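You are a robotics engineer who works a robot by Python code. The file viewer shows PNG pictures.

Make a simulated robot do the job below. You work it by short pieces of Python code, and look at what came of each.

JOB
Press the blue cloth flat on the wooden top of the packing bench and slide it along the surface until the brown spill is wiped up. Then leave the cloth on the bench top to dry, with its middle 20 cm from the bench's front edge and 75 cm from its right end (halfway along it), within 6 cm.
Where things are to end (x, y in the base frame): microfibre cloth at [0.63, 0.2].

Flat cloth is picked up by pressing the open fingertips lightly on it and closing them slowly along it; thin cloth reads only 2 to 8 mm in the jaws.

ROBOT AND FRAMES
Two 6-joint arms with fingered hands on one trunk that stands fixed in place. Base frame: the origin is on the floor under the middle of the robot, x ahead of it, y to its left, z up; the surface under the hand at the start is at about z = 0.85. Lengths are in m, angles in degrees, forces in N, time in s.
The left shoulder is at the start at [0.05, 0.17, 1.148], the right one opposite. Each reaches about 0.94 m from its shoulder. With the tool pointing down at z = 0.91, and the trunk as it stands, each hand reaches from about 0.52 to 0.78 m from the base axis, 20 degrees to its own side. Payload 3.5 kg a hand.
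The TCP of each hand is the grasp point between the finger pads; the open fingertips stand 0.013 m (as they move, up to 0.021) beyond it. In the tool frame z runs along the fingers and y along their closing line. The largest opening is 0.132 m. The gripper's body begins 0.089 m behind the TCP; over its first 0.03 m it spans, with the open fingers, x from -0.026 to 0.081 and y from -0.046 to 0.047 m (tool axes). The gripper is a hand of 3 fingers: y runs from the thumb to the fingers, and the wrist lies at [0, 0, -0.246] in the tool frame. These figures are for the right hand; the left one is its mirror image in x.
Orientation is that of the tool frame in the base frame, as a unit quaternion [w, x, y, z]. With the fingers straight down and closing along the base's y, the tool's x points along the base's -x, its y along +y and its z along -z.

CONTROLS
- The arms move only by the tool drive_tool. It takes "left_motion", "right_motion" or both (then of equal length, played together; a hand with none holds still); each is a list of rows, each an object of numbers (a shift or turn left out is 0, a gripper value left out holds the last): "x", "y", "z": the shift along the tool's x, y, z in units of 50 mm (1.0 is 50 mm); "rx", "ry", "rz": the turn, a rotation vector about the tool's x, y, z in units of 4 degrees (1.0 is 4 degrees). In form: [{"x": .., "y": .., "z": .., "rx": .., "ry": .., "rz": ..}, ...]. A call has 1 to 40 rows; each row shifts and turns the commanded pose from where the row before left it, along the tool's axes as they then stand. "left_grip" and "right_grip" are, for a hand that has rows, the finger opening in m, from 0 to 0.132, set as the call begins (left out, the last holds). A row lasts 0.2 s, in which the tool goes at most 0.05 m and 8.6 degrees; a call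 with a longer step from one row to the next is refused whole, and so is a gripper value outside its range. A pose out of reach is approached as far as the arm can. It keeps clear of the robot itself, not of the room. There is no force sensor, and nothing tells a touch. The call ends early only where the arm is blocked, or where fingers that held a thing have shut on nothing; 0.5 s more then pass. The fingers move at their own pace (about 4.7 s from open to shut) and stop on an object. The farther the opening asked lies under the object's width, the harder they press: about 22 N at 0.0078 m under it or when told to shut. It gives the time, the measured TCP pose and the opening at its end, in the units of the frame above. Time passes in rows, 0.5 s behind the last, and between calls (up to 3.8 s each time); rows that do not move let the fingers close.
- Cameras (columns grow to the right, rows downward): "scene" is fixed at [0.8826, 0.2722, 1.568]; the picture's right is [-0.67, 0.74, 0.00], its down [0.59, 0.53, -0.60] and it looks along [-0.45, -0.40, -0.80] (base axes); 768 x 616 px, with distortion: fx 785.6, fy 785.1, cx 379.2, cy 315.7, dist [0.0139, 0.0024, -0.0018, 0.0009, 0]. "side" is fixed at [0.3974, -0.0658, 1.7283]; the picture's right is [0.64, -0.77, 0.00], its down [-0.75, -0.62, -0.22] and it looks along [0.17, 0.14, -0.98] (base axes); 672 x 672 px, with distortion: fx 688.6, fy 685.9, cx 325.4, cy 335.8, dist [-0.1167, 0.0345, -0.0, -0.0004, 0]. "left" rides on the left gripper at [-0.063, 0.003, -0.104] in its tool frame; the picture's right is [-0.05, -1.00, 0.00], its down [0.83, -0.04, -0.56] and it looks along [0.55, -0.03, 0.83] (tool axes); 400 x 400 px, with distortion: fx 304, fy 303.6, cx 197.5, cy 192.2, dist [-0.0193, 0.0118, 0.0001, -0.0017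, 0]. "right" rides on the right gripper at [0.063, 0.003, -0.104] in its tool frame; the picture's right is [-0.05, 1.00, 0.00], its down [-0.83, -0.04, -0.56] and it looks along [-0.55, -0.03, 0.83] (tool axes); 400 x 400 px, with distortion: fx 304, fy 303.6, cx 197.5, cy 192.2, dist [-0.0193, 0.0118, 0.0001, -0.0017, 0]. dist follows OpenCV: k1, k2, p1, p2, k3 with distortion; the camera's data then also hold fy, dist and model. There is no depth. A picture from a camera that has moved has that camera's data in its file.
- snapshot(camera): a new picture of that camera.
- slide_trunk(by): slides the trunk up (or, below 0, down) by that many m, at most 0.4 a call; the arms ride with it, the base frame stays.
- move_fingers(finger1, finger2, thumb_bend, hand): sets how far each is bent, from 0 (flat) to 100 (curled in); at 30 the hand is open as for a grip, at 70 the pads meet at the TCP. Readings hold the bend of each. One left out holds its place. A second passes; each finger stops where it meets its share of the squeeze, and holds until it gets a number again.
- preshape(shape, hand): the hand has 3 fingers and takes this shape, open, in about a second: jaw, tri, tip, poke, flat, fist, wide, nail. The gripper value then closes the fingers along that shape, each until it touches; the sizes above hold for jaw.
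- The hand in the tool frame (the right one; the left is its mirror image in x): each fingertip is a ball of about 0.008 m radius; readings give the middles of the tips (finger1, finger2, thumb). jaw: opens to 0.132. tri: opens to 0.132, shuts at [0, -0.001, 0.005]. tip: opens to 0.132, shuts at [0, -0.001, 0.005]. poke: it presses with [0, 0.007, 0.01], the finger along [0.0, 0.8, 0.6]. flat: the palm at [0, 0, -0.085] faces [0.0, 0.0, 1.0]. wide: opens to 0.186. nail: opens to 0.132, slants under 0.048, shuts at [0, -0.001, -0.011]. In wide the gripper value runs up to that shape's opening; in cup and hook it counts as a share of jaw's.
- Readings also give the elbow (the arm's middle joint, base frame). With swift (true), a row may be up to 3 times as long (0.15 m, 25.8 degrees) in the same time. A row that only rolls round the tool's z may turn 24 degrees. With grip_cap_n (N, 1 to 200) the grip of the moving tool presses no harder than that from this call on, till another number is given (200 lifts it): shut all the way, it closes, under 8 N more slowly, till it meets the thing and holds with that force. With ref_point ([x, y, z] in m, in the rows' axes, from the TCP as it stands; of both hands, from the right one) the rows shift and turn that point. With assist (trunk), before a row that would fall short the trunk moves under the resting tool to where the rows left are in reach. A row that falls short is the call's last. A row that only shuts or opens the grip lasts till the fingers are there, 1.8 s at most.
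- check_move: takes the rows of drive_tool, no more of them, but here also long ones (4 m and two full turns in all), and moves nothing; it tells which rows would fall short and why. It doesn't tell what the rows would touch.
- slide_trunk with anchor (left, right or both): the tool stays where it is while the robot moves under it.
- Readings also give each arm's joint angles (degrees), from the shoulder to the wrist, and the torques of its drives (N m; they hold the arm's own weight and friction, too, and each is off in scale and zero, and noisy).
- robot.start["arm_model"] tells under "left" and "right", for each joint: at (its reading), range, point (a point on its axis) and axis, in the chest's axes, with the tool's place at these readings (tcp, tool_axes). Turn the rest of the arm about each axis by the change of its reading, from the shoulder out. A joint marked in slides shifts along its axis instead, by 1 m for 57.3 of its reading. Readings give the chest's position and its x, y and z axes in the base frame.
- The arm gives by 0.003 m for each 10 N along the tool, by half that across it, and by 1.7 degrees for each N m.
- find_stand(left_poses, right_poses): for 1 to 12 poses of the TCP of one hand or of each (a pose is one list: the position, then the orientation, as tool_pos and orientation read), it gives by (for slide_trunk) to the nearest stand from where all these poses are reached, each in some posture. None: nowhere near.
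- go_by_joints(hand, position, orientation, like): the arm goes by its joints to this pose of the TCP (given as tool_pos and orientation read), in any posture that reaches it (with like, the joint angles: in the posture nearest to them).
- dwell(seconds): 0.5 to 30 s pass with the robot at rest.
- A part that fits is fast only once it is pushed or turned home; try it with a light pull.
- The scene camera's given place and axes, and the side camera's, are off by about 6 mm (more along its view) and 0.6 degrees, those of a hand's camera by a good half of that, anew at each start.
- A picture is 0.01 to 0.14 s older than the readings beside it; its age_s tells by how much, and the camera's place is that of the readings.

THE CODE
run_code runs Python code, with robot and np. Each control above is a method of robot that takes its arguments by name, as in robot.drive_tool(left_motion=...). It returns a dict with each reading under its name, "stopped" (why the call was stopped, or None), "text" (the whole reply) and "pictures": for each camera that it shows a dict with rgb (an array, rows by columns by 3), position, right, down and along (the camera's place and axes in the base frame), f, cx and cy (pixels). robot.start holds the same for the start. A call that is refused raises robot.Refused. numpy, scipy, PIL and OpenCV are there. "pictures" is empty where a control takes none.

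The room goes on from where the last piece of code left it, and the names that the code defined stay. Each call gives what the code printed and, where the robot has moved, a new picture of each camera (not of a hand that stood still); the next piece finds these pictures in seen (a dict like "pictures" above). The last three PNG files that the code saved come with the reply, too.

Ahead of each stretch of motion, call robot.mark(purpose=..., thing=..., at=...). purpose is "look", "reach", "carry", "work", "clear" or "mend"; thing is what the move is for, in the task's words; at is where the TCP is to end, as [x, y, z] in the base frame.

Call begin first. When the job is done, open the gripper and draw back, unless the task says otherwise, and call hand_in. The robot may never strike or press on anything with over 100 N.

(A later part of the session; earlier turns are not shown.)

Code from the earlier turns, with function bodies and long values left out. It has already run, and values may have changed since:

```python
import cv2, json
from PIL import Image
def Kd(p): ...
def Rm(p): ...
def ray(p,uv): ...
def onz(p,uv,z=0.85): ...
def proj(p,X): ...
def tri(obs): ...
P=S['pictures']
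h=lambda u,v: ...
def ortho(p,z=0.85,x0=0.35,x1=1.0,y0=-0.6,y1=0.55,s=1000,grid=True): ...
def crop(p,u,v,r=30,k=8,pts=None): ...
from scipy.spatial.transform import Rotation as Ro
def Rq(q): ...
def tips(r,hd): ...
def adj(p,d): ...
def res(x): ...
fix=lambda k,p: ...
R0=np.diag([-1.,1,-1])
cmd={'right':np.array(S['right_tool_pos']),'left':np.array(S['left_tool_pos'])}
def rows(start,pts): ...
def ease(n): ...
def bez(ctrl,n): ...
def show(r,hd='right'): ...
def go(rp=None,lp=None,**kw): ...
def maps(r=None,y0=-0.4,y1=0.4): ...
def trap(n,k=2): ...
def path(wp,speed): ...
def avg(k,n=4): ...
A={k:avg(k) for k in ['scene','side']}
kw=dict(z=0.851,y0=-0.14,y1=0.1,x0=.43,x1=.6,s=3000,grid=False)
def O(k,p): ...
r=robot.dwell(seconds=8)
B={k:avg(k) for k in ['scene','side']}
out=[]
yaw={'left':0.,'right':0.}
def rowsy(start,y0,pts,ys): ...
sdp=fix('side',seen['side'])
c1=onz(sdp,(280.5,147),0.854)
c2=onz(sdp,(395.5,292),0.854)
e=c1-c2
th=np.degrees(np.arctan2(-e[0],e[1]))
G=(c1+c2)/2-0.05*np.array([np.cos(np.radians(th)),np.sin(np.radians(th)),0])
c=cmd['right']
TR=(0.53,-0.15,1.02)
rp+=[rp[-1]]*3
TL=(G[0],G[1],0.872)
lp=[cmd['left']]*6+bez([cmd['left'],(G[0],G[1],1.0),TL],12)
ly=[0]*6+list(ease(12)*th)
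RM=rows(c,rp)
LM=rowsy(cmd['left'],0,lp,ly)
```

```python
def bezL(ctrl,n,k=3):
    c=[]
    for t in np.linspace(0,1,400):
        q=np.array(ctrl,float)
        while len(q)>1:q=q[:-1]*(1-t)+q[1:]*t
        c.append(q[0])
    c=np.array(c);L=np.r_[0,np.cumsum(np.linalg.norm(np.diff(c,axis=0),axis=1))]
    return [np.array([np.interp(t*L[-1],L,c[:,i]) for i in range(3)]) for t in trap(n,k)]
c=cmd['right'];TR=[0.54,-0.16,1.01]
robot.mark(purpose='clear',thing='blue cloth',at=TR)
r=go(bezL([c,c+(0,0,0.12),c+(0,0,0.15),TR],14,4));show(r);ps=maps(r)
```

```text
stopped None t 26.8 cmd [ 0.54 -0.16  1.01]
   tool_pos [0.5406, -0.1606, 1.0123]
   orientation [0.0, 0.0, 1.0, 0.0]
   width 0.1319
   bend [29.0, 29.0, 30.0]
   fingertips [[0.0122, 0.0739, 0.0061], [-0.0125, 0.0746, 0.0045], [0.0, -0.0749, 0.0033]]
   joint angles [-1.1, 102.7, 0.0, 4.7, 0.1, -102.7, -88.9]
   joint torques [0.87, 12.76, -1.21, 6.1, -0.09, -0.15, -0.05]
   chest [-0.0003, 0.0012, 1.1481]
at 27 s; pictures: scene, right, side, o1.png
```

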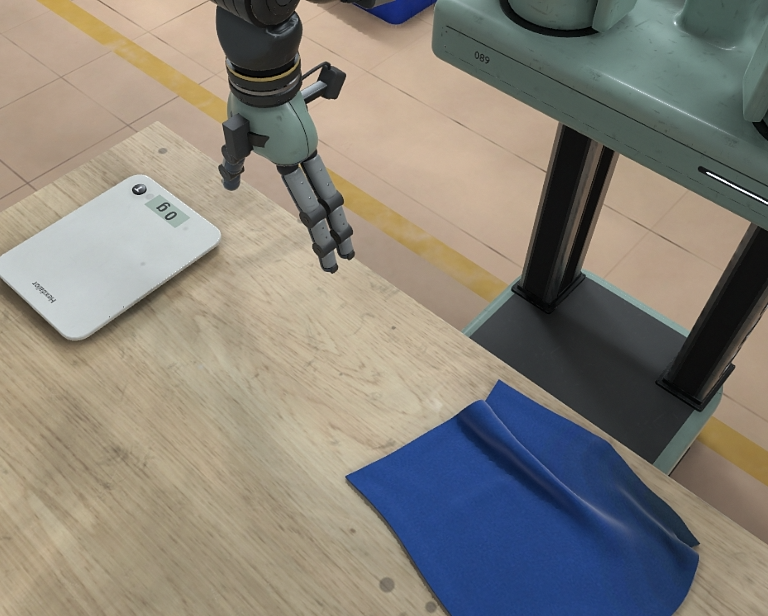

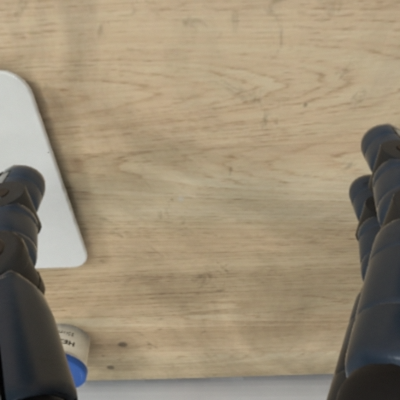

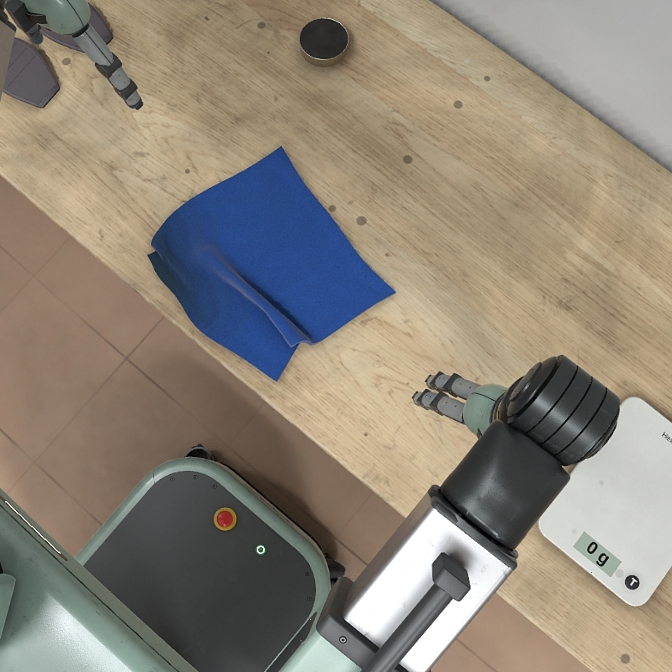

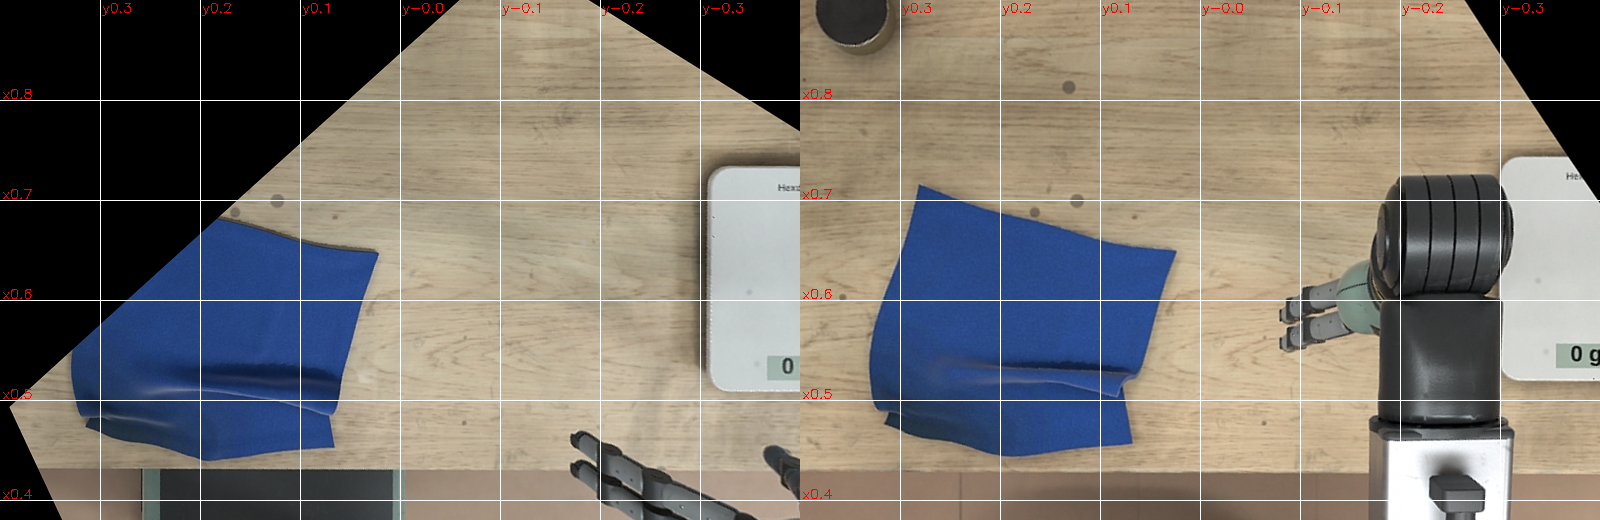

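```python
def goL(pts,ys):
    r=robot.drive_tool(left_motion=rowsy(cmd['left'],yaw['left'],pts,ys));cmd['left']=np.array(pts[-1],float);yaw['left']=ys[-1];return r
zl=0.8632
TL=[float(G[0])+0.003,float(G[1]),zl]
robot.mark(purpose='reach',thing='blue cloth',at=TL)
pre=np.array([TL[0],TL[1],0.872])
pts=bezL([cmd['left'],(TL[0],TL[1],0.99),pre],12,3)+[pre-(0,0,0.005),np.array(TL)]
r=goL(pts,list(ease(11)*th)+[th]*3);show(r,'left')
```

```text
stopped None t 29.9 cmd [0.6352 0.1635 0.8632]
   tool_pos [0.6359, 0.1629, 0.8657]
   orientation [0.001, 0.123, 0.992, 0.002]
   width 0.1317
   bend [30.0, 30.0, 30.0]
   fingertips [[-0.012, 0.0743, 0.0049], [0.0111, 0.0742, 0.0054], [0.0005, -0.075, 0.004]]
   joint angles [-0.8, 86.5, 0.0, 9.6, -0.2, -86.4, 76.7]
   joint torques [0.76, 8.23, -0.52, -3.08, 0.12, 0.15, 0.16]
   chest [-0.0007, 0.0007, 1.1482]
at 30 s; pictures: scene, left, side
```

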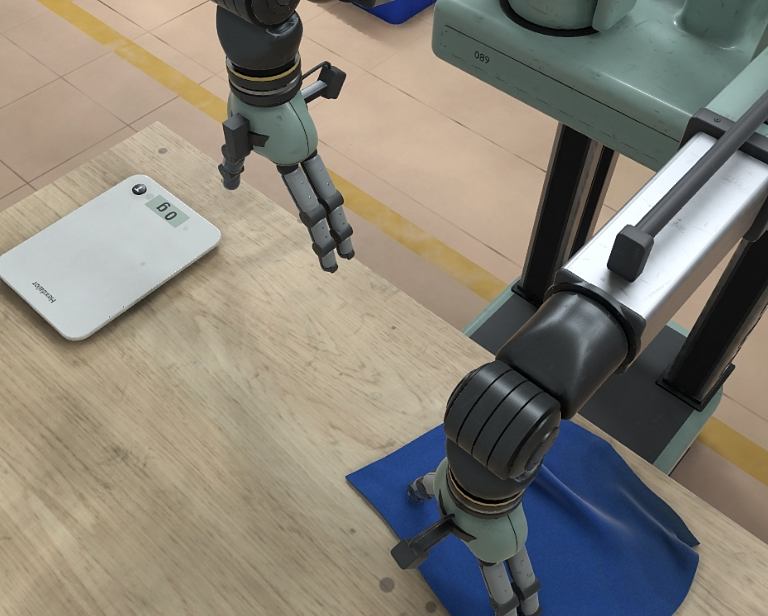

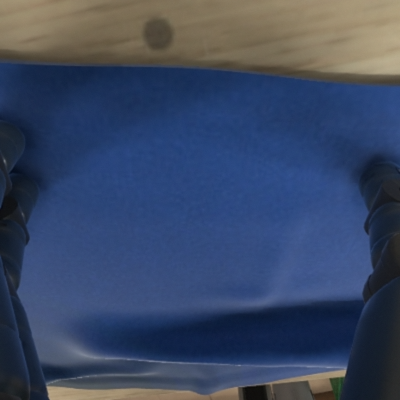

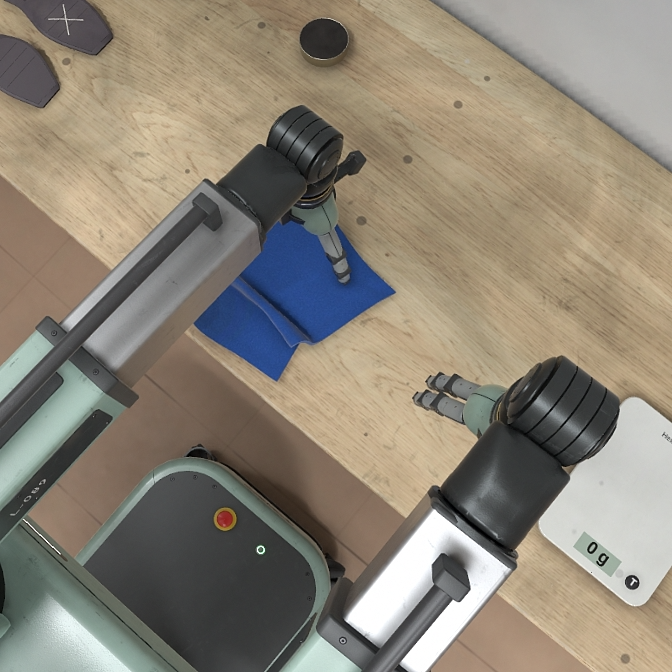

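```python
T=[0.724,0.2,zl]
robot.mark(purpose='carry',thing='blue cloth',at=T)
pts=bez([cmd['left'],(0.67,0.197,zl),T],11)
r=goL(pts,list(th+ease(9)*(2-th))+[2,2]);show(r,'left');ps=maps(r,y0=-0.25,y1=0.55)
```

```text
stopped None t 32.5 cmd [0.724  0.2    0.8632]
   tool_pos [0.7242, 0.1999, 0.8657]
   orientation [-0.001, -0.016, 1.0, 0.002]
   width 0.1316
   bend [30.0, 29.0, 30.0]
   fingertips [[-0.012, 0.0743, 0.0049], [0.0111, 0.0742, 0.0054], [0.0005, -0.075, 0.004]]
   joint angles [2.5, 87.0, 0.0, 14.7, -0.2, -87.2, 89.4]
   joint torques [0.67, 9.97, -0.54, 0.76, 0.01, 1.11, 0.17]
   chest [-0.0004, -0.001, 1.1474]
at 33 s; pictures: scene, left, side, o1.png
```

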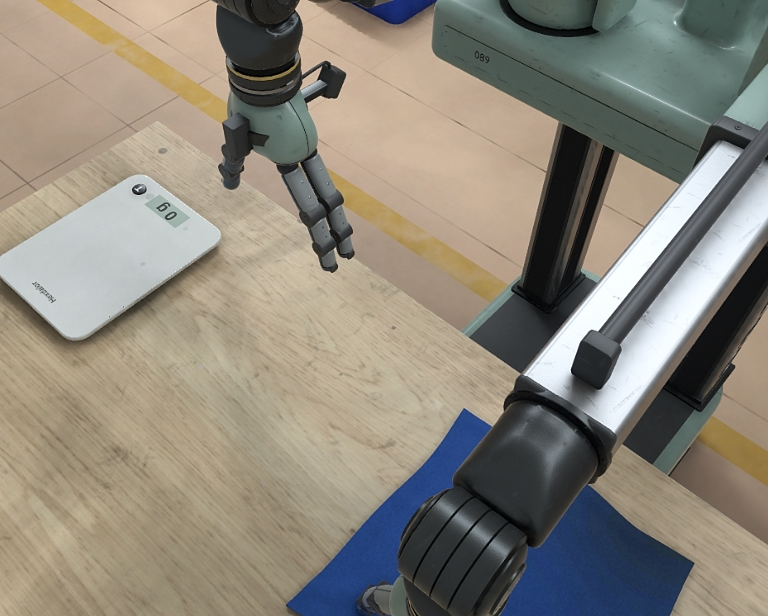

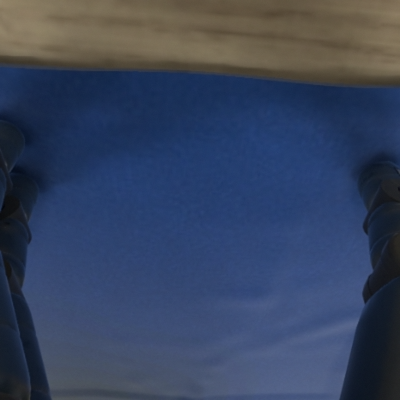

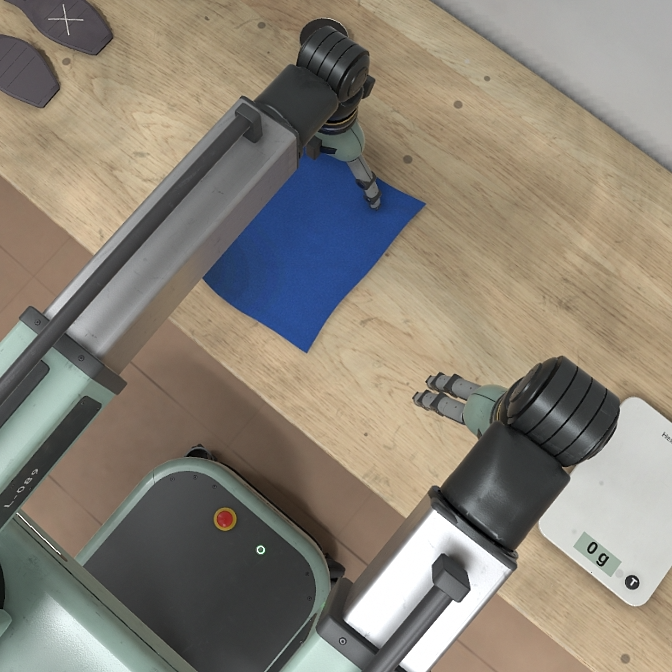

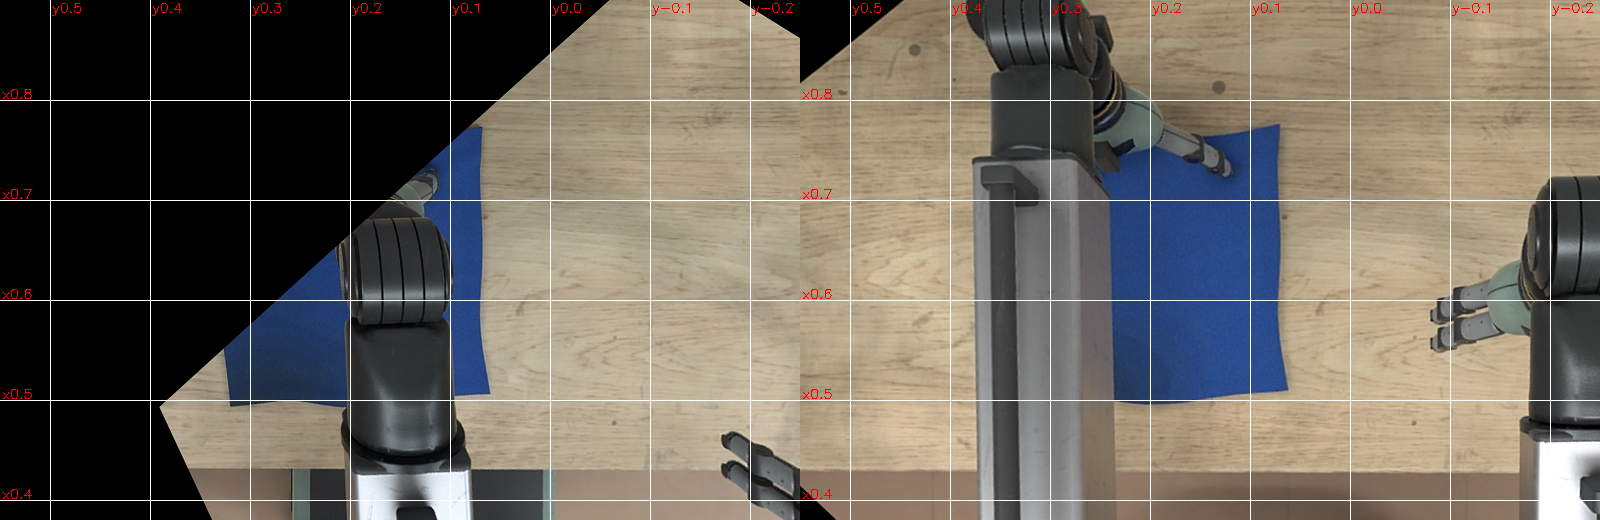

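```python
c=cmd['left'];T=[0.60,0.36,1.04]
robot.mark(purpose='clear',thing='blue cloth',at=T)
pts=bezL([c,c+(0,0,0.13),T],10,3)
r=goL(pts,[2]*10);show(r,'left');ps=maps(r,y0=-0.25,y1=0.55)
im=ortho(fix('side',ps['side']),z=0.853,x0=.38,x1=.9,y0=-.25,y1=.55,grid=False).astype(int)
m=(im[...,2]>im[...,0]+25);n,lab,st,ce=cv2.connectedComponentsWithStats(m.astype('u1'));i=1+np.argmax(st[1:,4])
print('middle',0.9-ce[i][1]/1000,0.55-ce[i][0]/1000,'area',st[i,4]/1e6)
Image.fromarray(np.hstack([crop(ps['scene'],420,385,100,4),crop(ps['side'],305,350,100,4)])).save('c2.png')
```

```text
stopped None t 35.1 cmd [0.6  0.36 1.04]
   tool_pos [0.5999, 0.3606, 1.0406]
   orientation [0.0, -0.015, 1.0, 0.001]
   width 0.1313
   bend [29.0, 30.0, 30.0]
   fingertips [[-0.0124, 0.0743, 0.0058], [0.0111, 0.0742, 0.0054], [0.0005, -0.075, 0.004]]
   joint angles [19.0, 103.5, 0.0, 10.2, -0.1, -103.5, 72.8]
   joint torques [0.75, 10.76, -0.54, 5.5, -0.05, -0.03, 0.17]
   chest [0.0016, -0.0004, 1.1474]
middle 0.633390094732079 0.20027933556175104 area 0.068509
at 35 s; pictures: scene, left, side, o1.png, c2.png
```

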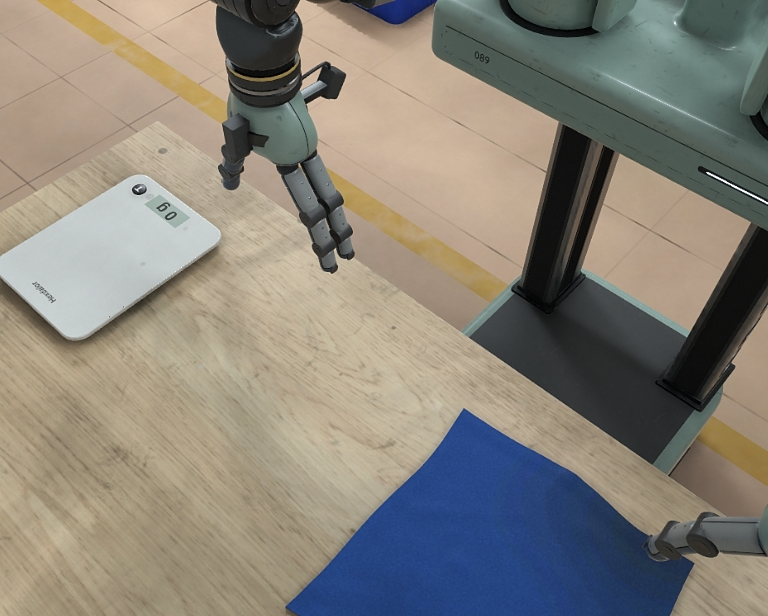

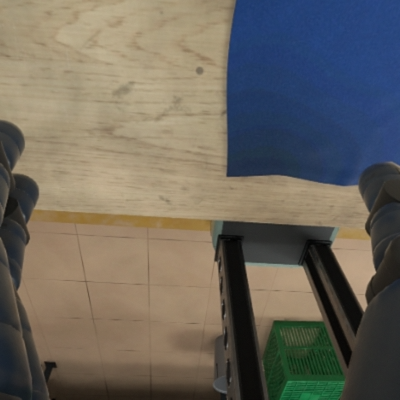

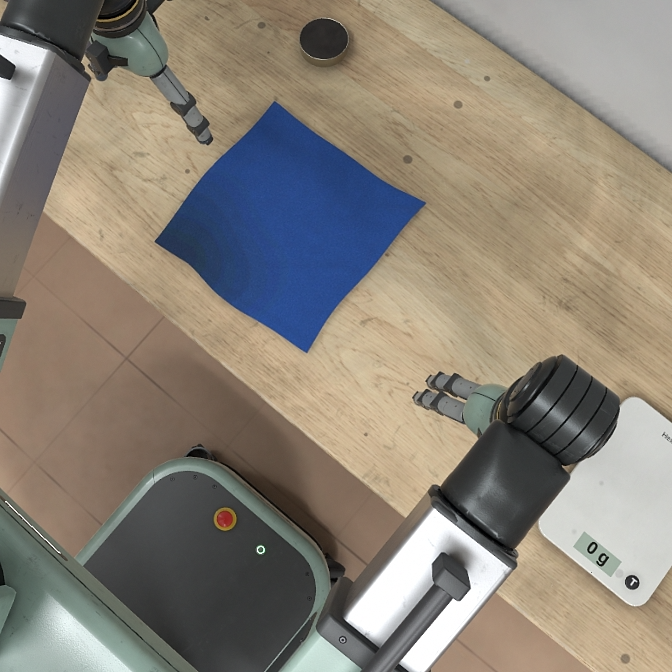

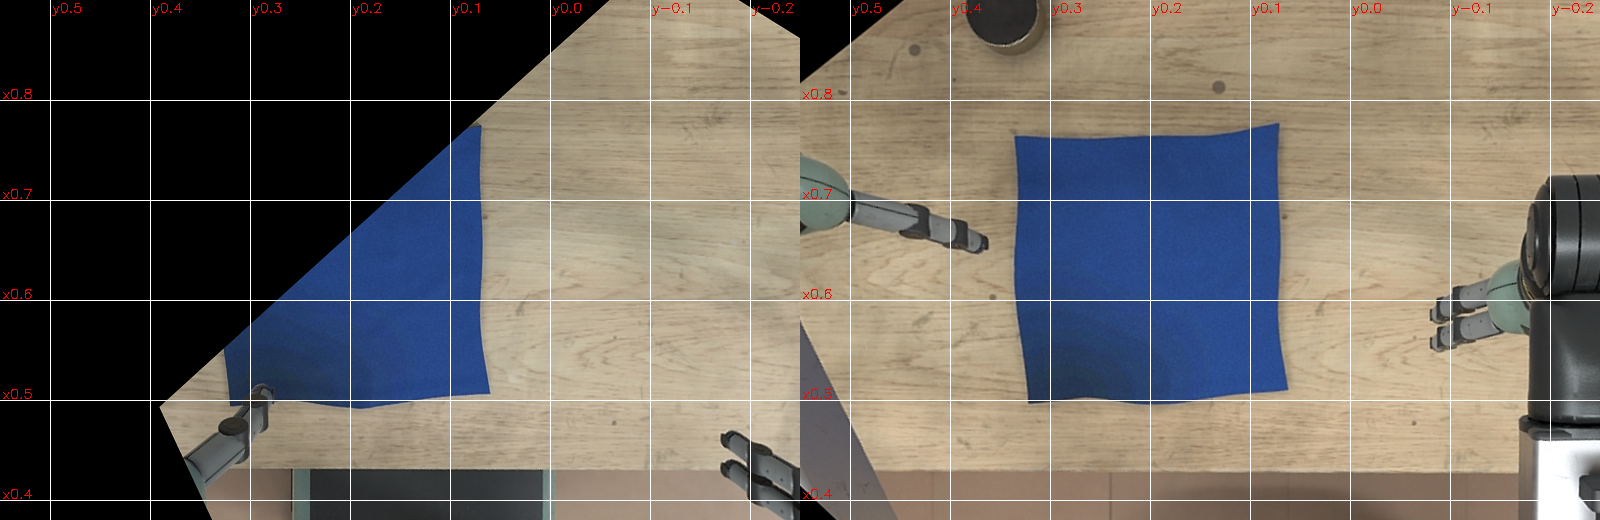

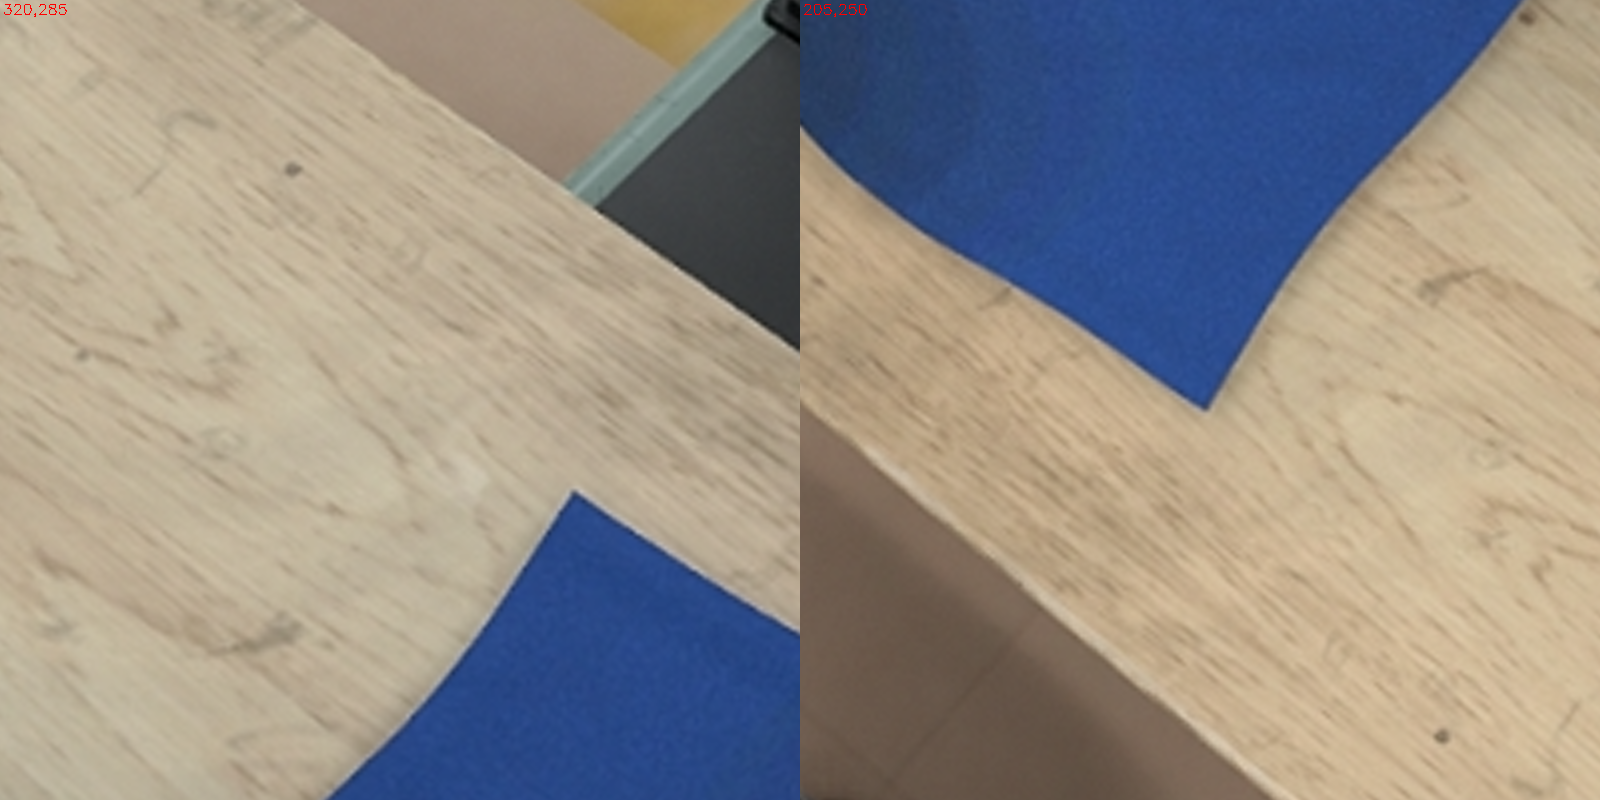

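Request:
hand_in()

```text
Handed in.
```

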